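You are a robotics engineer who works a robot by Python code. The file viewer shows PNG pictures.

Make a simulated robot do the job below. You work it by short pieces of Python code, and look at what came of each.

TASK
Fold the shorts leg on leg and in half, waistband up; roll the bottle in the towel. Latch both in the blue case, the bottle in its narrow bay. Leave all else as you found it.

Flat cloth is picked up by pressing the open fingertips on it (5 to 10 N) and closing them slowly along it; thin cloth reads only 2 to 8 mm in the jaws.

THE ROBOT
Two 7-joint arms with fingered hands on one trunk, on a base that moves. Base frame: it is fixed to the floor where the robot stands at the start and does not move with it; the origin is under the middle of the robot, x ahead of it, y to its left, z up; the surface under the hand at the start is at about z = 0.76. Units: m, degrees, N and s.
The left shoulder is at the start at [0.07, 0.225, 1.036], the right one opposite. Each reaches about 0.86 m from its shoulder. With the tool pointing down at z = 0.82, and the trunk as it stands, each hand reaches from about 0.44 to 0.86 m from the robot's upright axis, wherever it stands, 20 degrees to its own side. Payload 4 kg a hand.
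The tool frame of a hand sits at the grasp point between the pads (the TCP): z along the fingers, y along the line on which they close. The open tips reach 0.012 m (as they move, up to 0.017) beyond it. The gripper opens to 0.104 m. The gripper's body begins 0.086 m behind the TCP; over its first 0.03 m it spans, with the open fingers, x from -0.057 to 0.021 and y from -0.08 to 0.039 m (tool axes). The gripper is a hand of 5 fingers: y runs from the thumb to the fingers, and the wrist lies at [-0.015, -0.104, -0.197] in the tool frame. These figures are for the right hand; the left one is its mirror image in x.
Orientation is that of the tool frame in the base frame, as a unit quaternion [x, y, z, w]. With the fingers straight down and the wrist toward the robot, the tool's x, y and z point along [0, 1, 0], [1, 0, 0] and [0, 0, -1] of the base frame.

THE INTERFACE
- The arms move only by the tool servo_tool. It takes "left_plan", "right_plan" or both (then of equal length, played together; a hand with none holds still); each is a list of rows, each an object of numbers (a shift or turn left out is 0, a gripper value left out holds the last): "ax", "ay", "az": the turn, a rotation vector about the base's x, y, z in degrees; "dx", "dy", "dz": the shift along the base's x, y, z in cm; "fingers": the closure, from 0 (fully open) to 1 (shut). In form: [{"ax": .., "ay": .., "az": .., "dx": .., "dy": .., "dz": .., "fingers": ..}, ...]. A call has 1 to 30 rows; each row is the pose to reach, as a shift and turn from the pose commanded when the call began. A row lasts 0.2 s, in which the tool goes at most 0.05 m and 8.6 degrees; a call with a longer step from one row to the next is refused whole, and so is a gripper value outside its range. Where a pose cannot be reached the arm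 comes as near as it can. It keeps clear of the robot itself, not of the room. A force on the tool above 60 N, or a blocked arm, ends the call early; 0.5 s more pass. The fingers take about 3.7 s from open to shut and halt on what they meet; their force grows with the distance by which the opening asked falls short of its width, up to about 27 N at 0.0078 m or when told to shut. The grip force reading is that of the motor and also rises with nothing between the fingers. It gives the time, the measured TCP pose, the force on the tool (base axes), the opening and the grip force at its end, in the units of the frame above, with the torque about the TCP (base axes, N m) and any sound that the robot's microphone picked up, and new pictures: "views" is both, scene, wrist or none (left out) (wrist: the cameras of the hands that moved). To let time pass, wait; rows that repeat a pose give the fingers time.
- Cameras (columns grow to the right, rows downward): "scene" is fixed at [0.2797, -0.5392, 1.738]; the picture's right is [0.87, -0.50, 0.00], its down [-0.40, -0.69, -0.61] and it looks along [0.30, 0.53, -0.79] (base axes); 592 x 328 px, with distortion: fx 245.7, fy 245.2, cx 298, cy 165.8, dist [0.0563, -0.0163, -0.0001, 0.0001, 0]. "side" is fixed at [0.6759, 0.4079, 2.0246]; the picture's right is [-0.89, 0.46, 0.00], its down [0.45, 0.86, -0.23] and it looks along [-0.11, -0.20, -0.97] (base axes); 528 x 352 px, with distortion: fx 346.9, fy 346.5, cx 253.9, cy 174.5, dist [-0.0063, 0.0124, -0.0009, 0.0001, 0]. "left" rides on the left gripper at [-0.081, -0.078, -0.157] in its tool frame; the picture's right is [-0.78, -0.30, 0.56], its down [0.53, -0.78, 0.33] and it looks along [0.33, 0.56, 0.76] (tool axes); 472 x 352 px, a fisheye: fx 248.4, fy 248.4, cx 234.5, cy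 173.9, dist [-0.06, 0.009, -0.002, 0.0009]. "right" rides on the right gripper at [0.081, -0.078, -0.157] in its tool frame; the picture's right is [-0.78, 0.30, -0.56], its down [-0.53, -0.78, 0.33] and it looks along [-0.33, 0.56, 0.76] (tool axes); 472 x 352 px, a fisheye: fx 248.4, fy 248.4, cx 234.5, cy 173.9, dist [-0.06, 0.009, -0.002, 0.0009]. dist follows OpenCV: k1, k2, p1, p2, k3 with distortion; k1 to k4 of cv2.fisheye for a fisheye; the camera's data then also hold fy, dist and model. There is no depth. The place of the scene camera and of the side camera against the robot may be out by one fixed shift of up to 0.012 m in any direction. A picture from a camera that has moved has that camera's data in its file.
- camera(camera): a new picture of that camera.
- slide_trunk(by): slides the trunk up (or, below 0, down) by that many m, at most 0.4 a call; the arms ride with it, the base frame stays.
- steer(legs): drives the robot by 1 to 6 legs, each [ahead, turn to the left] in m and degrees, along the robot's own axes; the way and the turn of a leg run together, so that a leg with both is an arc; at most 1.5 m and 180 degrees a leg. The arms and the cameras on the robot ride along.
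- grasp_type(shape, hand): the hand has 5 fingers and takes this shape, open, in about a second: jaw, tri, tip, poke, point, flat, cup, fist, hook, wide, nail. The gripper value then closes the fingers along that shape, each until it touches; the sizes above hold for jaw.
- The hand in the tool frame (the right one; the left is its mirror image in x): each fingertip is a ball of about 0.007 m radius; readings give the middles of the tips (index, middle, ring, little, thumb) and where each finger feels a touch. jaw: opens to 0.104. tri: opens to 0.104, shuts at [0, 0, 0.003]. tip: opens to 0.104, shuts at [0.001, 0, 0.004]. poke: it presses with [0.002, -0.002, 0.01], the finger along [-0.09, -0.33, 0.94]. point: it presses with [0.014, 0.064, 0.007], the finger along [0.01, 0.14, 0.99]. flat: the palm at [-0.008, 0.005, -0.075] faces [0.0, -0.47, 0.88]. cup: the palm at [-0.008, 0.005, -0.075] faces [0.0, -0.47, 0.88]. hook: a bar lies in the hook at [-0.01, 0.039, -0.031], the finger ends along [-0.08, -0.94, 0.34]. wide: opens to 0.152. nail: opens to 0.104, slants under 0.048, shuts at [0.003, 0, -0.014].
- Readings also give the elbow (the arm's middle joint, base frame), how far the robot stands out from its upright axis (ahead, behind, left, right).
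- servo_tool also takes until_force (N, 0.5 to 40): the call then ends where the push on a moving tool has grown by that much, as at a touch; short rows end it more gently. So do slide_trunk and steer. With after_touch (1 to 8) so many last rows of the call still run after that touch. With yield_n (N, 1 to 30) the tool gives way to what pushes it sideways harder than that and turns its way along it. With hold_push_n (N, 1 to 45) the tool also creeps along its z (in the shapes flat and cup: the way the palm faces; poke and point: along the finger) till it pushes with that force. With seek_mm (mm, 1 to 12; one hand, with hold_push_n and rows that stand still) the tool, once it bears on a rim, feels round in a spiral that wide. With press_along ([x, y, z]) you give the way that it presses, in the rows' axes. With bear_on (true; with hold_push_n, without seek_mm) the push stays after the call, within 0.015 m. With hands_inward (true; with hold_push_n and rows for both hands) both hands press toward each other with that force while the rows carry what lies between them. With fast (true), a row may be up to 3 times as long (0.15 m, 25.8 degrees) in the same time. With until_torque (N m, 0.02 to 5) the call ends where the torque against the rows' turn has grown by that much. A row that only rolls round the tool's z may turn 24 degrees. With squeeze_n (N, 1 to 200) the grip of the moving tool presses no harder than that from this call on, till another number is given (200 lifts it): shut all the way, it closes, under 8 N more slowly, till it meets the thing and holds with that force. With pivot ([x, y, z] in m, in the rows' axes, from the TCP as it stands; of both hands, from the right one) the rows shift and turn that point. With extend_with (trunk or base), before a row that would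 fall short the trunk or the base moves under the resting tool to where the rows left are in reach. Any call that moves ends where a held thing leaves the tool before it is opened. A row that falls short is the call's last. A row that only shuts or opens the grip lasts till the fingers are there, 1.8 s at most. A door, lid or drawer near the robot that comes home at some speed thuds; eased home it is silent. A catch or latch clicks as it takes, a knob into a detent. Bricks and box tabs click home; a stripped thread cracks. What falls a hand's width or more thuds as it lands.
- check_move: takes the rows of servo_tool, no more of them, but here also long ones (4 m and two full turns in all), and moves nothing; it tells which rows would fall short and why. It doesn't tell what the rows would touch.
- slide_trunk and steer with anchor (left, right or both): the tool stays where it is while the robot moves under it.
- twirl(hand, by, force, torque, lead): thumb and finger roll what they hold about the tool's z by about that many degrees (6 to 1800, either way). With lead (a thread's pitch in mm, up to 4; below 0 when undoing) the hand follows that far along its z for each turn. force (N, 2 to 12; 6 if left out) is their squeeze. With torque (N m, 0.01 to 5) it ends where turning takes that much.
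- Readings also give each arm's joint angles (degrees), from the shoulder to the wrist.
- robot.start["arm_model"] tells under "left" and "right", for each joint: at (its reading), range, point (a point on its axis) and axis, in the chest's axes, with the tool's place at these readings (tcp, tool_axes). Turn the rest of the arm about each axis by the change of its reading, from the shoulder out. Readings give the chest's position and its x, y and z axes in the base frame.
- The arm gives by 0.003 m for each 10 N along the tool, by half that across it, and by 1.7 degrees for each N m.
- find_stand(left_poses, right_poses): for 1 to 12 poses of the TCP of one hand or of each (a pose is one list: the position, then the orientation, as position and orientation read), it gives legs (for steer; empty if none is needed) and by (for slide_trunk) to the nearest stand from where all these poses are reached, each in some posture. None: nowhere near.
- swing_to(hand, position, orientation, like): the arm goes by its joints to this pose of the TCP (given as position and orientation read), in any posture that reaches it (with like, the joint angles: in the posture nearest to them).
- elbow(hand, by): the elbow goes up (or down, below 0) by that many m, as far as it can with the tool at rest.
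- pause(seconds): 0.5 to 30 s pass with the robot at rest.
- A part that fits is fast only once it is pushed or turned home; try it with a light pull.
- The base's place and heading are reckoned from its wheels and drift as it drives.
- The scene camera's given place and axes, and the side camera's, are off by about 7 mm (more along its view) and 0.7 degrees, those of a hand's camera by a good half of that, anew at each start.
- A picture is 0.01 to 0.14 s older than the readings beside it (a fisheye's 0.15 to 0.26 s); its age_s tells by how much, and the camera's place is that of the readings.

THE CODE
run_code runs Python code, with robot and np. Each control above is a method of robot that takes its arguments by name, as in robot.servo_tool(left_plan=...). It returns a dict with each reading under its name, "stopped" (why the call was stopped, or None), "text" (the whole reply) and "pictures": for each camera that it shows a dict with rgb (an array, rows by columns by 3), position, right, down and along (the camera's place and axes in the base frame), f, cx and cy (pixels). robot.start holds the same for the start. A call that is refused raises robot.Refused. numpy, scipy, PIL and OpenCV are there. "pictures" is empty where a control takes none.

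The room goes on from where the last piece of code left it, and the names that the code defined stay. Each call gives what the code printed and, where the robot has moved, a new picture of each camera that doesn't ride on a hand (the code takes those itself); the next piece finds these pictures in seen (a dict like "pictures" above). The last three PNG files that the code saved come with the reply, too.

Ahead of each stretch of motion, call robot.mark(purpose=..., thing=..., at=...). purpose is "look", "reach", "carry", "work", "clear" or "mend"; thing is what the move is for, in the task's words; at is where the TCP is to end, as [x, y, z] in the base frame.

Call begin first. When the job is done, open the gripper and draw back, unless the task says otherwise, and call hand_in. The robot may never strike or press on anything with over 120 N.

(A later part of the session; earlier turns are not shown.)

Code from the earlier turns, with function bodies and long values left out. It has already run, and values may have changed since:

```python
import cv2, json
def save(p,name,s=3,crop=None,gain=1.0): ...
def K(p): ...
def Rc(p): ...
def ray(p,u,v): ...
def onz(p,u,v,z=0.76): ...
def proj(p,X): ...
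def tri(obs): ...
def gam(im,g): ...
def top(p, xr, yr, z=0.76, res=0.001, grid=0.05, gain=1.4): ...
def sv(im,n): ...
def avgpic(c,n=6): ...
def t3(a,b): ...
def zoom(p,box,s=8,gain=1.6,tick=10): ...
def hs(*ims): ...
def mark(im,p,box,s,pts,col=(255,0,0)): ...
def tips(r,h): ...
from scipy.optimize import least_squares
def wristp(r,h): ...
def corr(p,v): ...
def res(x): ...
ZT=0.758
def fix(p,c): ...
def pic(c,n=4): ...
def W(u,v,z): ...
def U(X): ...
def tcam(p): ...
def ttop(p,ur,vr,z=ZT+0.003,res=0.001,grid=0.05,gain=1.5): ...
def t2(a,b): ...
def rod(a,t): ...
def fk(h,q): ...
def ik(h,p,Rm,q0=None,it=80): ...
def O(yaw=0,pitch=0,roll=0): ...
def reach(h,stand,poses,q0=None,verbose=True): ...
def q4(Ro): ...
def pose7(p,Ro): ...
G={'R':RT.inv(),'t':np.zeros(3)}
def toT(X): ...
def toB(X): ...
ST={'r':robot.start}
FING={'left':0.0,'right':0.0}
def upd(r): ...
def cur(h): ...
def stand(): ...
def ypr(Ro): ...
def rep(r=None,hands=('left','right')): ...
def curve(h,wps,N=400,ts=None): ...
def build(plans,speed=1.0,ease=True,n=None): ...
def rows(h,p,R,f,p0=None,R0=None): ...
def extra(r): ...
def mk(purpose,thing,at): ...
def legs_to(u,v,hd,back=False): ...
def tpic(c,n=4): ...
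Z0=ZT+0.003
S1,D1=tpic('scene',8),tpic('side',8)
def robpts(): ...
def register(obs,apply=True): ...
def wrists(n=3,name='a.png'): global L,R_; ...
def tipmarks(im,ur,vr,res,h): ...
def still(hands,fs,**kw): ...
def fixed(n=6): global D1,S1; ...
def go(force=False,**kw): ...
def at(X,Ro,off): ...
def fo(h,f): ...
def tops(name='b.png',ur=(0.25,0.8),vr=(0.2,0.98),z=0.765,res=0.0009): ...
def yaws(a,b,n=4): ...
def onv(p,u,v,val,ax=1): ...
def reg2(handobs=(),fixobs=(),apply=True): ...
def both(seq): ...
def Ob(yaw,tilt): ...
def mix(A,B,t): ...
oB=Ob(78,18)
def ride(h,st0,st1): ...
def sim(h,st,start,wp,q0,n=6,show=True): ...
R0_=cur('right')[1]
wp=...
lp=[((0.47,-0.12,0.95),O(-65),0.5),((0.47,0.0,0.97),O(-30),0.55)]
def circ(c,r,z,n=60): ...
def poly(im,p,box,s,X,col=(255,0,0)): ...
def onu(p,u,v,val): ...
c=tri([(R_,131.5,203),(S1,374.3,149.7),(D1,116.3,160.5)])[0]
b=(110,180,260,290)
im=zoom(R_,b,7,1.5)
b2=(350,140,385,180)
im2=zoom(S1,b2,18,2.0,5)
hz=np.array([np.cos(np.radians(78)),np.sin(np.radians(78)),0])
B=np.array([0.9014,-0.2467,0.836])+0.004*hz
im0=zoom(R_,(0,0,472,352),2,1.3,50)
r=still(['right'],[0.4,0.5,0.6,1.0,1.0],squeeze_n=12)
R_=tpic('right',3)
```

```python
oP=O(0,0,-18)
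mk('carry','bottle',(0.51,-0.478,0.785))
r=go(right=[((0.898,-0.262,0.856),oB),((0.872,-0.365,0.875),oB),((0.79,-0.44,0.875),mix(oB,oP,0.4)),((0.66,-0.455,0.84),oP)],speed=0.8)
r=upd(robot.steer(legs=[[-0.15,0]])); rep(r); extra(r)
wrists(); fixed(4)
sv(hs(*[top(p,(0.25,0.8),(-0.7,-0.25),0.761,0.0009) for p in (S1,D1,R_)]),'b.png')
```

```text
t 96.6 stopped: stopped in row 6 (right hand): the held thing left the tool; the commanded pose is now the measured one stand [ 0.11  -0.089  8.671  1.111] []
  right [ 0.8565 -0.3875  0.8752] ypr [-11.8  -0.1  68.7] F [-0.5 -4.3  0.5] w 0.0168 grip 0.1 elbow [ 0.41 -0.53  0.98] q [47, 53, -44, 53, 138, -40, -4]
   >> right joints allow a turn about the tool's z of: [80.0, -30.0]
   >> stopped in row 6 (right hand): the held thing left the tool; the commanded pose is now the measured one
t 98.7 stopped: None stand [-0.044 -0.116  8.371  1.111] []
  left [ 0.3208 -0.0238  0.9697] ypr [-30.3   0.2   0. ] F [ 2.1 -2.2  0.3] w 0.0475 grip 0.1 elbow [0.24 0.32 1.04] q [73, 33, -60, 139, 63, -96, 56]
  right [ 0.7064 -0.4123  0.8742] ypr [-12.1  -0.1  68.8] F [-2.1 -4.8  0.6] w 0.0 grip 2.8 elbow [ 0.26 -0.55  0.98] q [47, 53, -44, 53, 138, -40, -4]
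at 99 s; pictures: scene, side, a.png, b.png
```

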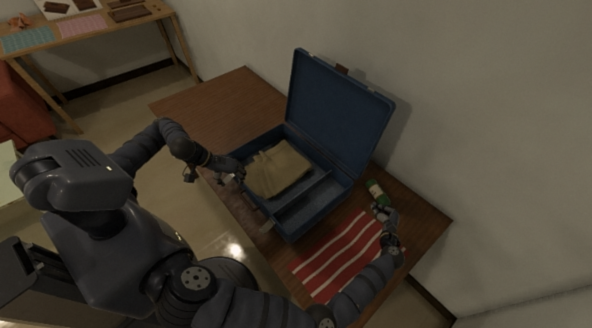

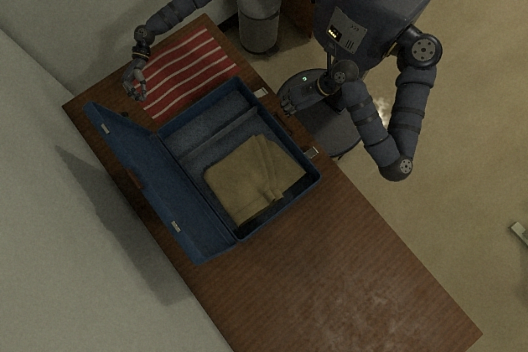

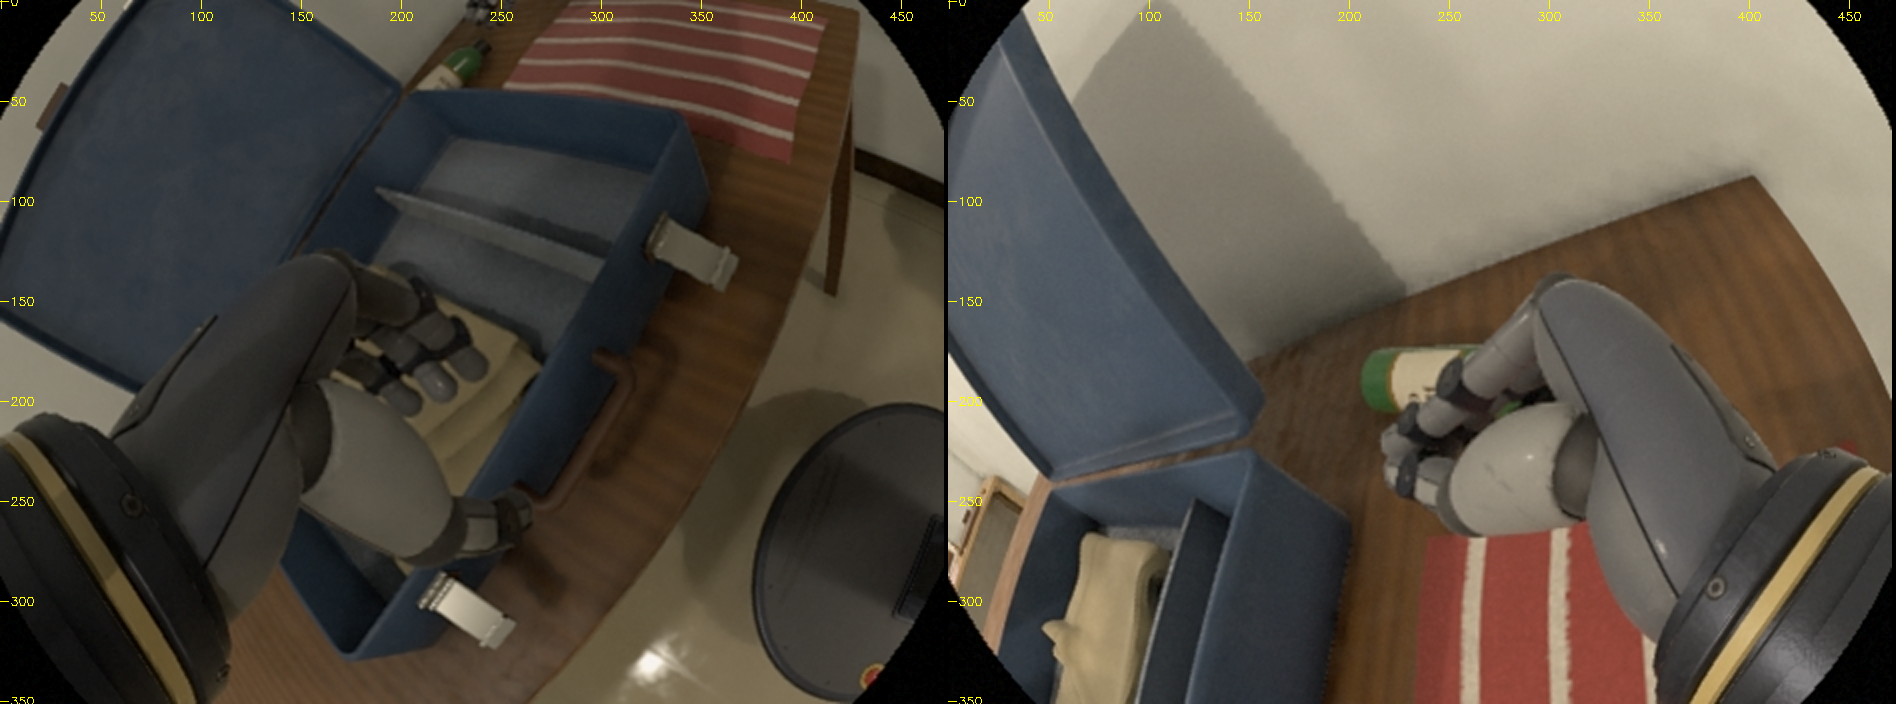

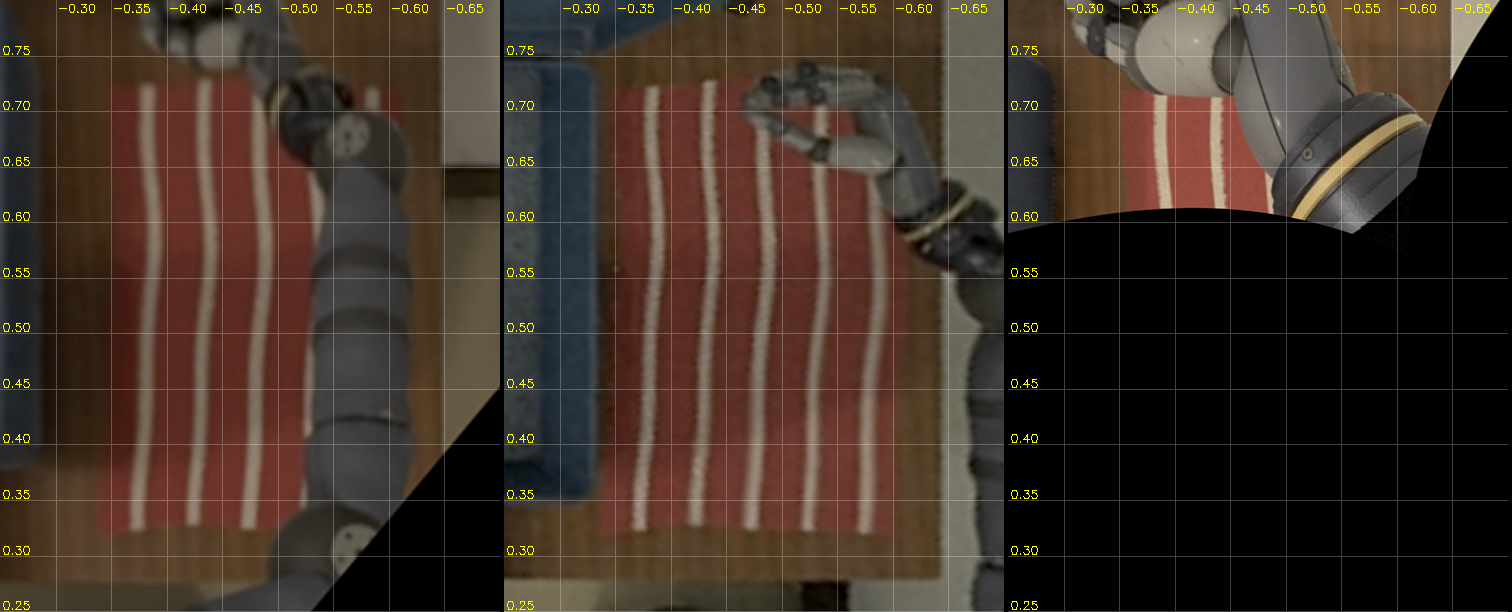

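```python
fixed(10); L,R_=tpic('left',8),tpic('right',8)
sv(hs(zoom(S1,(350,165,410,225),14,1.7,5),zoom(L,(195,0,265,60),14,1.8,5)),'a.png')
sv(hs(zoom(R_,(190,150,320,240),7,1.3,10),top(S1,(0.72,1.0),(-0.55,-0.22),0.782,0.0005,0.02)),'b.png')
def ok(r):
    if r['stopped']: raise RuntimeError('stopped: '+str(r['stopped']))
    return r
```

```text
at 99 s; pictures: a.png, b.png
```

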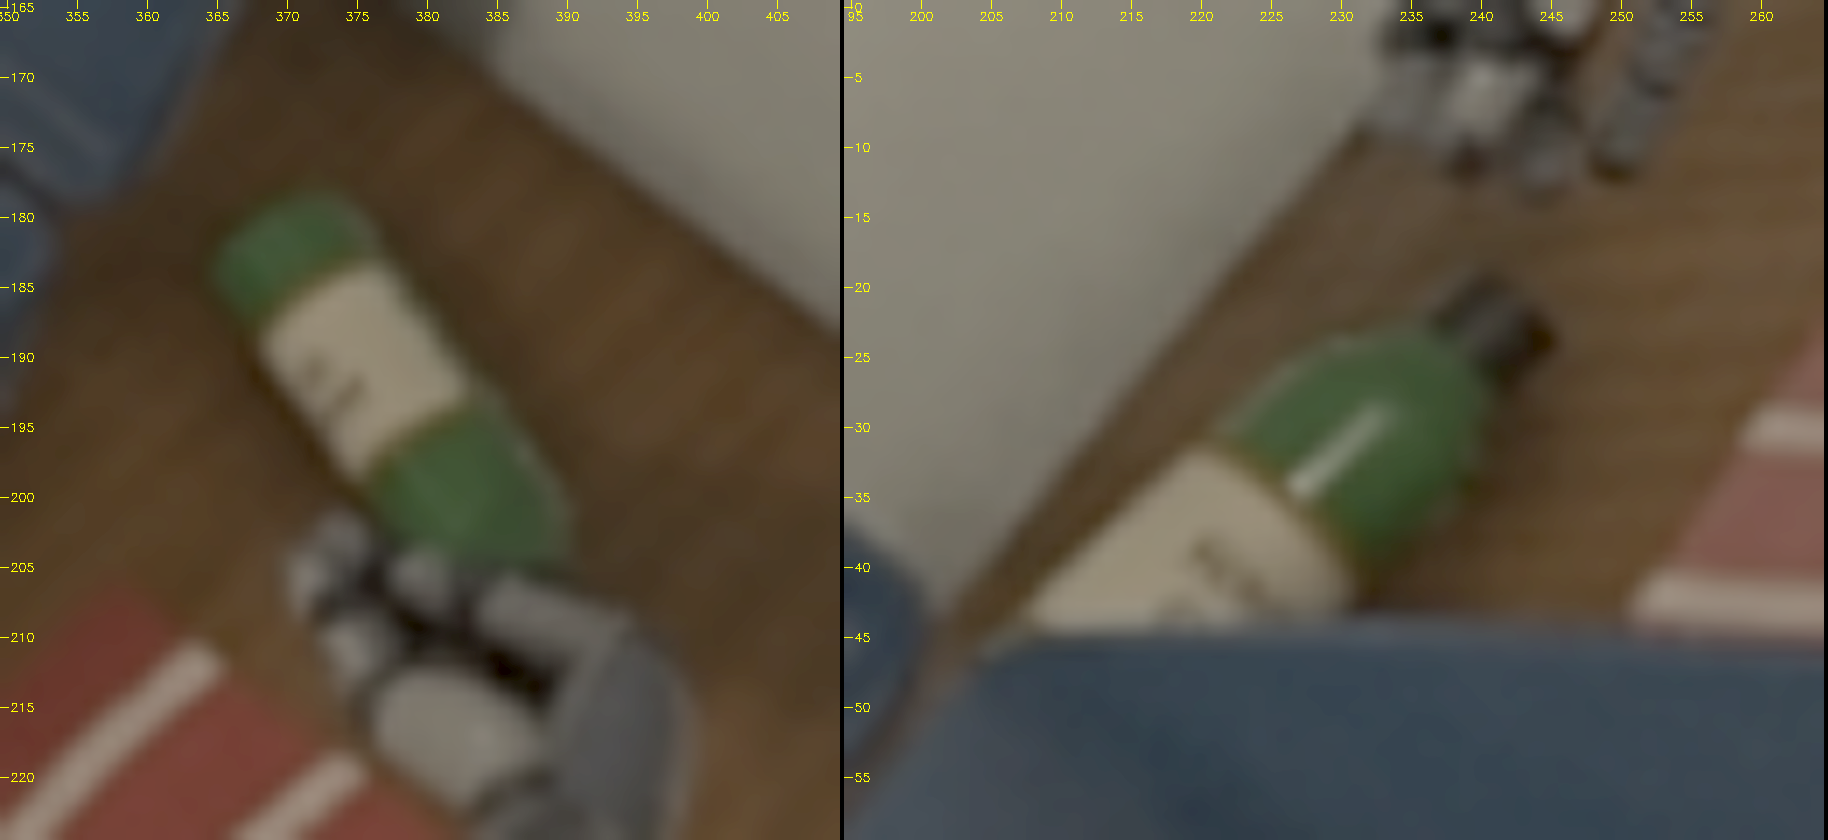

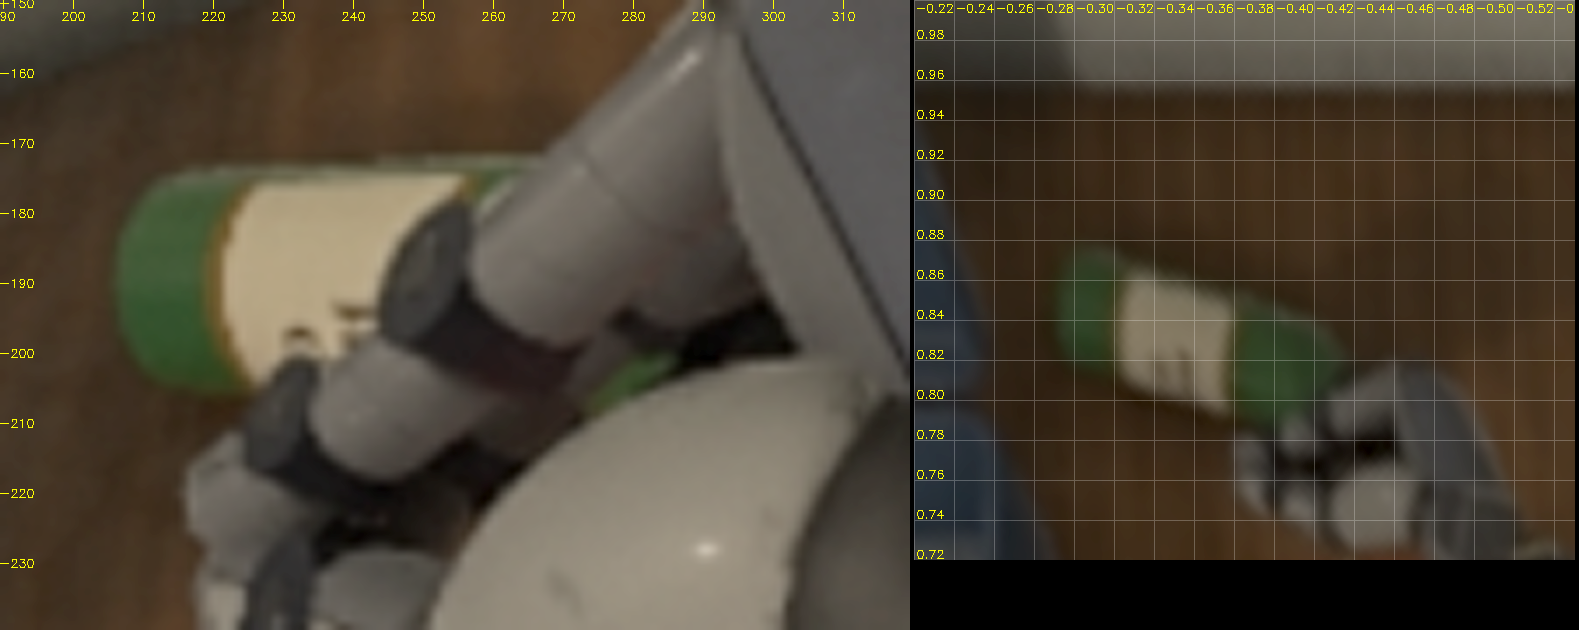

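```python
oG=O(-14.5,0,20)
mk('mend','bottle',(0.824,-0.372,0.86))
ok(go(right=[((0.742,-0.385,0.865),oG,0.22)],speed=0.8))
r=ok(upd(robot.steer(legs=[[0.08,0]]))); rep(r); extra(r)
R_=tpic('right',6); fixed(6)
def bottle_model(im,p,box,s,b0,ax,col=(255,0,0),D=0.05):
    ax=np.array(ax,float); ax/=np.linalg.norm(ax); e1=np.cross(ax,[0,0,1]); e1/=np.linalg.norm(e1); e2=np.cross(ax,e1); a=np.linspace(0,2*np.pi,50)
    for t,r_ in [(0.003,D/2),(0.06,D/2),(0.115,D/2),(0.14,0.0135),(0.16,0.0135)]:
        poly(im,p,box,s,np.array(b0)+t*ax+r_*(np.outer(np.cos(a),e1)+np.outer(np.sin(a),e2)),col)
    return im
b0=np.array([0.846,-0.296,0.783]); axb=np.array([-0.25,-0.968,0])
b=(100,120,360,352); b2=(350,165,410,225)
sv(hs(bottle_model(zoom(R_,b,4,1.3,20),R_,b,4,b0,axb),bottle_model(zoom(S1,b2,14,1.7,5),S1,b2,14,b0,axb)),'a.png')
```

```text
t 102.6 stopped: None stand [-0.044 -0.116  8.371  1.111] []
  right [ 0.7415 -0.3849  0.8655] ypr [-14.4   0.1  20.1] F [-0.1 -2.   0.6] w 0.0822 grip 0.0 elbow [ 0.32 -0.52  1.07] q [80, 48, -84, 60, 76, -45, 45]
   >> right joints allow a turn about the tool's z of: [70.0, -50.0]
t 104.2 stopped: None stand [ 0.04  -0.101  8.271  1.111] []
  left [ 0.3986 -0.0128  0.9704] ypr [-30.3   0.2   0. ] F [-0.3 -1.1 -0.5] w 0.0475 grip 0.0 elbow [0.32 0.34 1.04] q [73, 33, -60, 139, 63, -96, 56]
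  right [ 0.8196 -0.3746  0.8662] ypr [-14.4   0.2  20.2] F [-0.4 -2.7  0.3] w 0.0822 grip 0.2 elbow [ 0.4  -0.51  1.07] q [80, 48, -84, 60, 76, -45, 45]
at 104 s; pictures: scene, side, a.png
```

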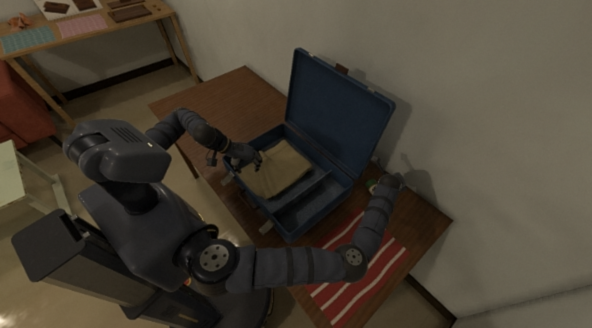

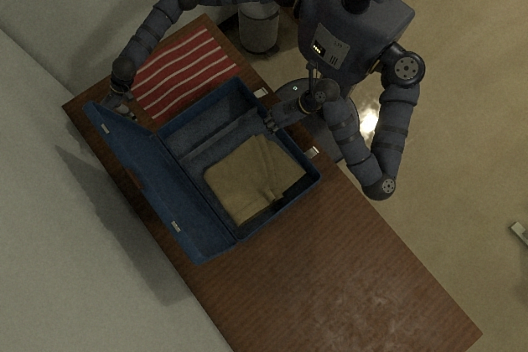

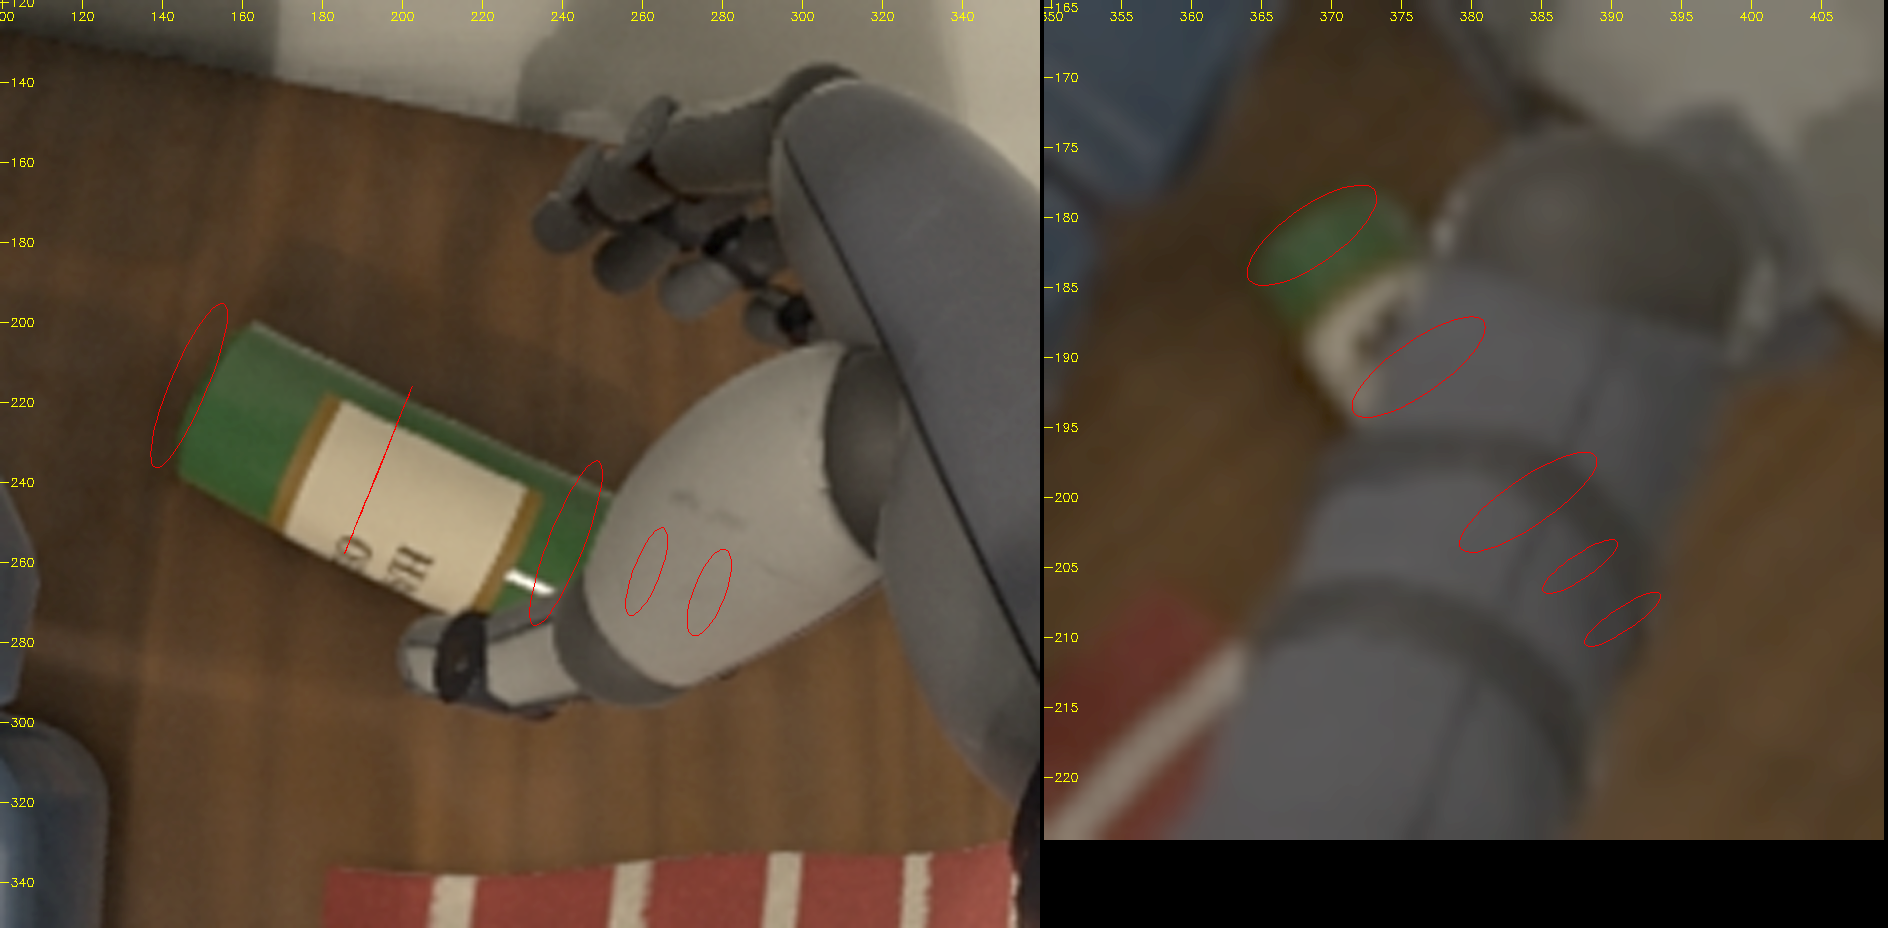

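```python
def fit_cyl(p,pts,zc,x0,Rfix=None):
    o=np.array(p['position']); ds=[ray(p,*uv) for uv in pts]
    def res(x):
        Rr=Rfix or x[2]; c=np.array([x[0],x0[3],zc(Rr)]); a=np.array([np.sin(x[1]),np.cos(x[1]),0]); r=[]
        for d in ds:
            n=np.cross(d,a); n/=np.linalg.norm(n); r.append(abs((c-o)@n)-Rr)
        return np.array(r)
    s_=least_squares(res,x0[:3]); print('u %.4f at v %.3f, yaw %.1f, R %.4f'%(s_.x[0],x0[3],-np.degrees(s_.x[1]),s_.x[2]),(s_.fun*1000).round(1)); return s_.x
x=fit_cyl(R_,[(162,199.5),(205,220),(250,241.5),(144.5,239),(170,252.5),(210,272)],lambda r:ZT+r,[0.83,0.25,0.025,-0.362])
print(onz(R_,152,219,0.785).round(4),onz(R_,162,199.5,0.79).round(4),onz(R_,144.5,239,0.775).round(4))
print([onz(R_,*uv,Z0).round(4).tolist() for uv in [(212.5,338.3),(256.5,335),(295.5,332.5),(329,333)]])
```

```text
u 0.8252 at v -0.362, yaw -18.0, R 0.0246 [-0.5  0.6 -0.1 -0.1 -0.2  0.3]
[ 0.8423 -0.3055  0.785 ] [ 0.8654 -0.3128  0.79  ] [ 0.8207 -0.3001  0.775 ]
[[0.7174, -0.3867, 0.761], [0.7229, -0.4379, 0.761], [0.7233, -0.4893, 0.761], [0.7161, -0.5416, 0.761]]
at 104 s; pictures: none, as the robot has not moved
```

```python
G['t']=G['t']+np.array([0.004,0.005,0])
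oG=O(-18,0,20); Bg=(0.827,-0.3633,0.7875)
mk('mend','bottle',Bg)
ok(go(right=[((0.826,-0.366,0.82),oG,0.26),(Bg,oG,0.3)],speed=0.5))
r=still(['right'],[0.42,0.52,1.0,1.0],squeeze_n=20)
print(r['right_fingertips'])
R_=tpic('right',3); sv(zoom(R_,(0,0,472,352),3,1.3,50),'a.png')
```

```text
t 105.7 stopped: None stand [ 0.044 -0.096  8.271  1.111] []
  right [ 0.8278 -0.3632  0.787 ] ypr [-17.9  -0.2  19.8] F [-0.9 -2.6  1.1] w 0.0742 grip 0.0 elbow [ 0.41 -0.49  1.04] q [73, 44, -84, 54, 70, -38, 51]
   >> right joints allow a turn about the tool's z of: [60.0, -10.0]
t 108.6 stopped: None stand [ 0.044 -0.096  8.271  1.111] [('right_touch', [[0.0065, 0.0229, 0.0038], [-0.0098, 0.0226, 0.0031], [-0.0264, 0.0208, -0.0004], [-0.0423, 0.0213, -0.0121], [0.0014, -0.024, 0.0032]])]
  right [ 0.8278 -0.3632  0.786 ] ypr [-17.9  -0.2  19.8] F [-0.9 -2.5  1. ] w 0.0394 grip 20.4 elbow [ 0.41 -0.49  1.04] q [72, 44, -84, 54, 70, -38, 51]
   >> right joints allow a turn about the tool's z of: [60.0, -10.0]
[[0.0061, 0.0282, 0.0043], [-0.0115, 0.028, 0.0041], [-0.0282, 0.0258, -0.0005], [-0.0431, 0.0266, -0.012], [0.0011, -0.0281, 0.0028]]
at 109 s; pictures: scene, side, a.png
```

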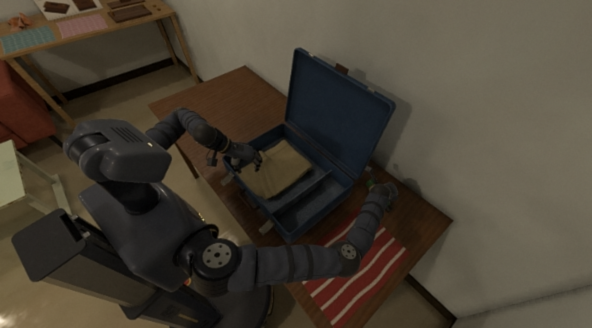

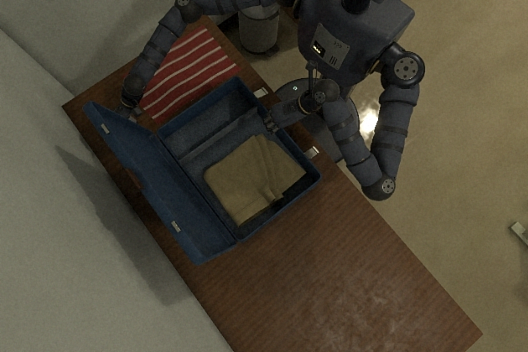

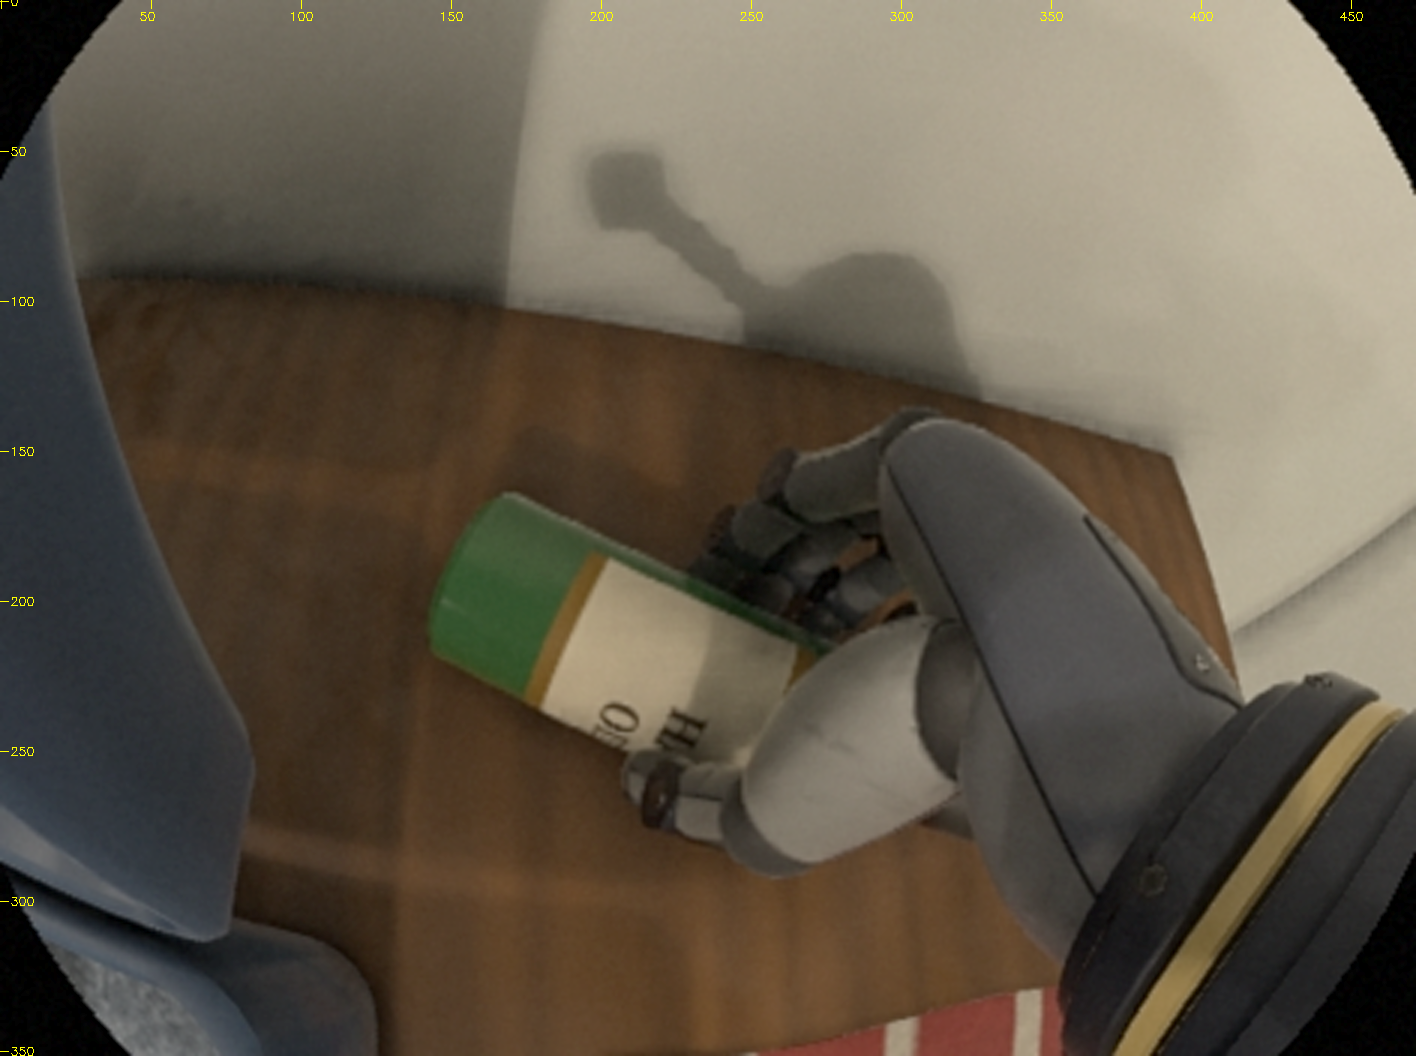

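```python
oP=O(-1,0,20)
mk('carry','bottle',(0.51,-0.46,0.791))
r=ok(go(right=[((0.822,-0.372,0.805),oG),((0.76,-0.43,0.812),O(-12,0,20)),((0.62,-0.458,0.812),O(-3,0,20)),((0.525,-0.46,0.805),oP),((0.51,-0.46,0.7915),oP)],speed=0.55))
wrists(); fixed(4)
sv(hs(*[top(p,(0.25,0.8),(-0.7,-0.25),0.783,0.0009) for p in (S1,D1,R_)]),'b.png')
```

```text
t 112.3 stopped: None stand [ 0.044 -0.096  8.271  1.111] [('right_touch', [[0.0063, 0.0232, 0.0045], [-0.0099, 0.0217, 0.003], [-0.0274, 0.0212, -0.001], [-0.0438, 0.0212, -0.0124], [-0.0011, -0.0248, 0.0031]])]
  right [ 0.5102 -0.4604  0.7919] ypr [-1.   0.  20.3] F [-0.4 -1.6 -1.5] w 0.0374 grip 19.6 elbow [ 0.15 -0.64  1.13] q [62, 100, -93, 115, 77, -19, 37]
   >> right joints allow a turn about the tool's z of: [0.0, 0.0]
at 112 s; pictures: scene, side, a.png, b.png
```

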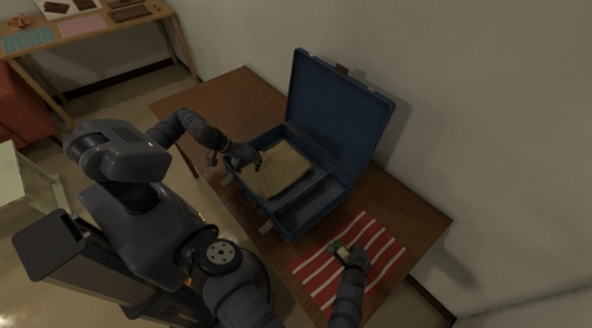

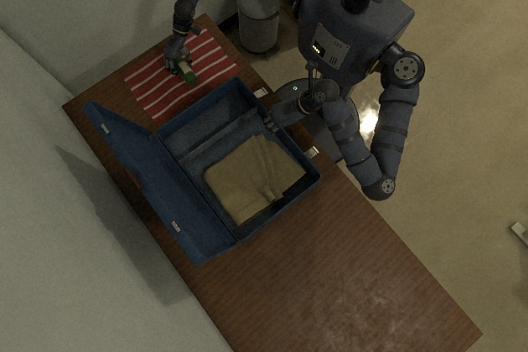

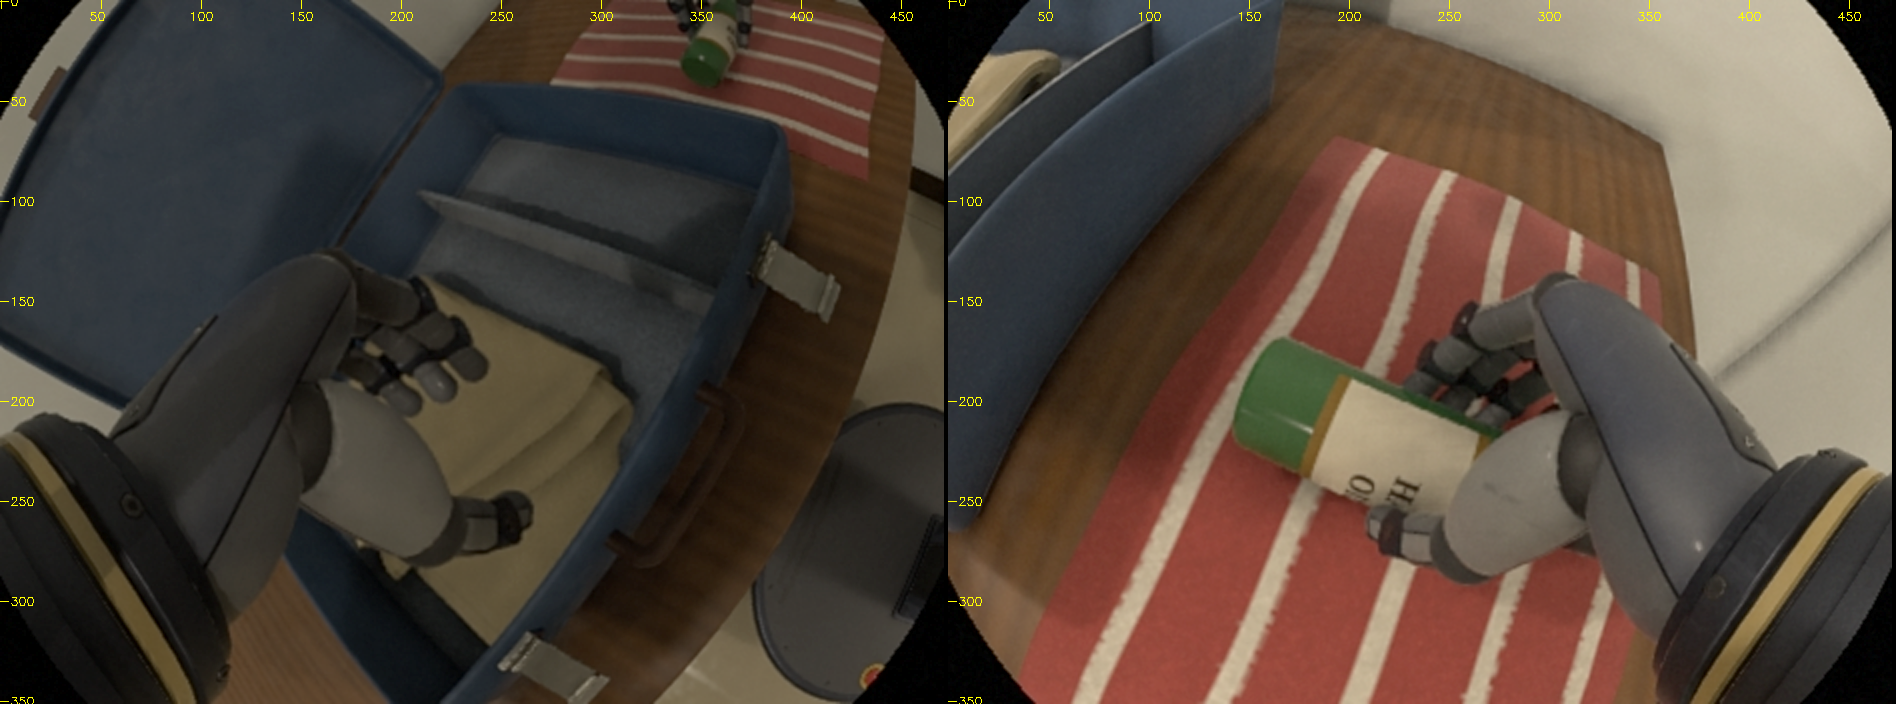

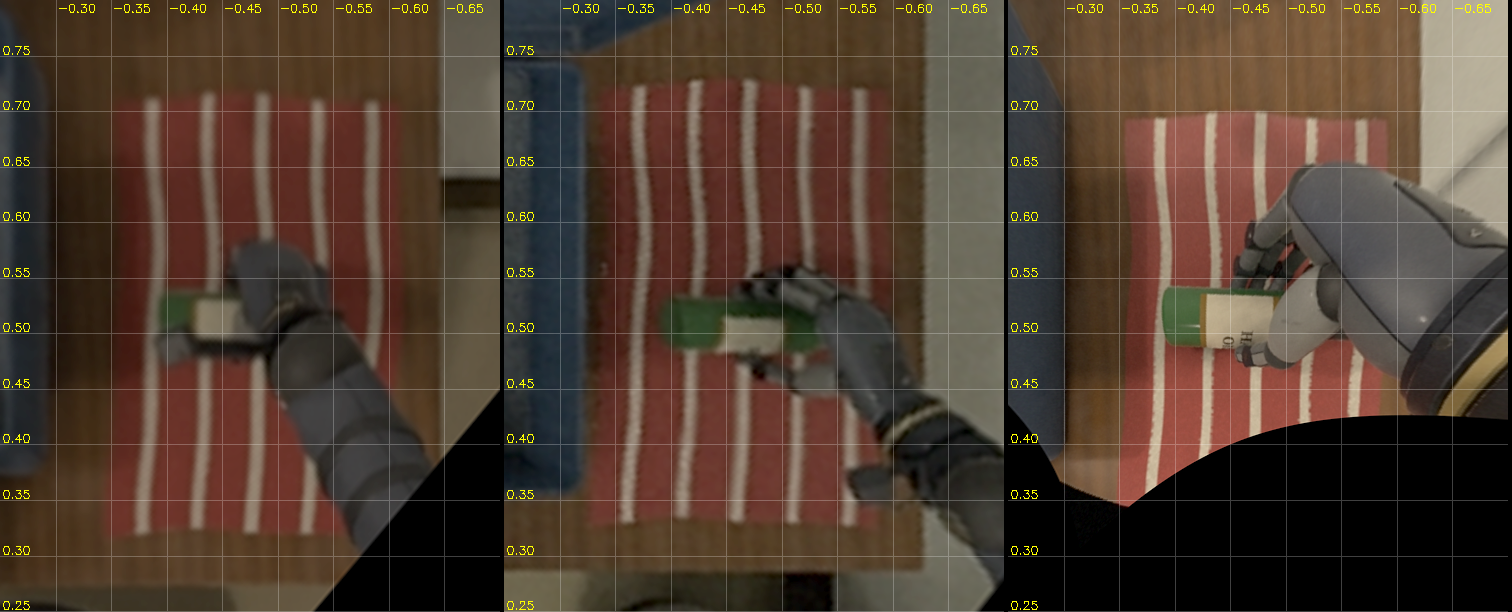

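```python
mk('clear','bottle',(0.47,-0.49,0.86))
ok(go(right=[((0.51,-0.46,0.7895),oP,0.62)],n=2,quiet=True))
FING['right']=0.62
r=ok(go(right=[((0.51,-0.46,0.7895),oP,0.42),((0.51,-0.465,0.82),O(-1,0,18),0.36),((0.495,-0.485,0.855),O(0,0,12),0.45)],speed=0.7,squeeze_n=200))
wrists(); fixed(4)
sv(hs(*[top(p,(0.25,0.8),(-0.7,-0.25),0.783,0.0009) for p in (S1,D1,R_)]),'b.png')
qL=np.radians(ST['r']['left_joint angles']); qR=np.radians(ST['r']['right_joint angles']); st0=stand()
for st in [(-0.035,-0.09,-24,1.11),(-0.04,-0.11,-32,1.11)]:
    print(st)
    s0=ride('left',st0,st); print(s0[0].round(3),ypr(s0[1]))
    sim('left',st,s0,[((0.352,-0.385,0.774),O(-8,0,-8)),((0.49,-0.385,0.86),O(-8,-8,-8)),((0.55,-0.385,0.82),O(-8,-15,-8))],qL)
    sim('right',st,cur('right'),[((0.352,-0.56,0.774),O(0,0,10)),((0.49,-0.56,0.86),O(0,-8,10)),((0.55,-0.56,0.82),O(0,-15,10))],np.radians([60,45,-60,100,45,-70,50]))
```

```text
t 116.3 stopped: None stand [ 0.044 -0.096  8.271  1.111] []
  right [ 0.4945 -0.4857  0.8558] ypr [-0.2  0.  12.1] F [-1.4 -1.1 -1. ] w 0.0565 grip 0.1 elbow [ 0.11 -0.64  1.15] q [64, 108, -83, 122, 78, -32, 33]
   >> right joints allow a turn about the tool's z of: [140.0, 0.0]
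(-0.035, -0.09, -24, 1.11)
[ 0.316 -0.207  0.969] [-62.5   0.2   0. ]
   left [ 0.352 -0.385  0.774] err 0.000 [ 67.   1. -93.  96.  30. -96. 113.] elb [ 0.39 -0.05  0.98] wr [ 0.25 -0.33  0.97]
   left [ 0.49  -0.385  0.86 ] err 0.000 [ 81.   8. -85.  80.  52. -83.  91.] elb [ 0.43 -0.02  1.06] wr [ 0.42 -0.33  1.07]
   left [ 0.55  -0.385  0.82 ] err 0.000 [ 79.   5. -85.  59.  60. -73.  74.] elb [ 0.42 -0.04  1.05] wr [ 0.51 -0.33  1.03]
   right [ 0.352 -0.56   0.774] err 0.000 [ 47.  62. -59.  99.  74. -46.  10.] elb [-0.06 -0.64  1.  ] wr [ 0.25 -0.61  0.97]
   right [ 0.49 -0.56  0.86] err 0.000 [ 70.  36. -61.  66.  78. -69.   2.] elb [ 0.11 -0.6   1.03] wr [ 0.41 -0.61  1.06]
   right [ 0.55 -0.56  0.82] err 0.000 [ 79.  12. -63.  20.  80. -70. -19.] elb [ 0.21 -0.5   1.05] wr [ 0.5  -0.61  1.03]
(-0.04, -0.11, -32, 1.11)
[ 0.292 -0.275  0.969] [-70.5   0.2   0. ]
   left [ 0.352 -0.385  0.774] err 0.000 [  66.   13.  -92.  106.   29. -100.  117.] elb [ 0.42 -0.07  0.98] wr [ 0.25 -0.33  0.97]
   left [ 0.49  -0.385  0.86 ] err 0.000 [ 82.  24. -87.  93.  53. -85.  96.] elb [ 0.46 -0.02  1.07] wr [ 0.42 -0.33  1.07]
   left [ 0.55  -0.385  0.82 ] err 0.000 [ 79.  23. -87.  75.  61. -75.  81.] elb [ 0.46 -0.03  1.05] wr [ 0.51 -0.33  1.03]
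   right [ 0.352 -0.56   0.774] err 0.000 [ 53.  48. -63.  95.  69. -52.  11.] elb [-0.06 -0.64  0.97] wr [ 0.25 -0.61  0.97]
   right [ 0.49 -0.56  0.86] err 0.000 [ 74.  21. -64.  56.  77. -69.  -0.] elb [ 0.11 -0.58  1.03] wr [ 0.41 -0.61  1.06]
   right [ 0.55 -0.56  0.82] err 0.021 [ 80.   1. -68.  18.  82. -66. -17.] elb [ 0.18 -0.5   1.06] wr [ 0.48 -0.6   1.03]
at 116 s; pictures: scene, side, a.png, b.png
```

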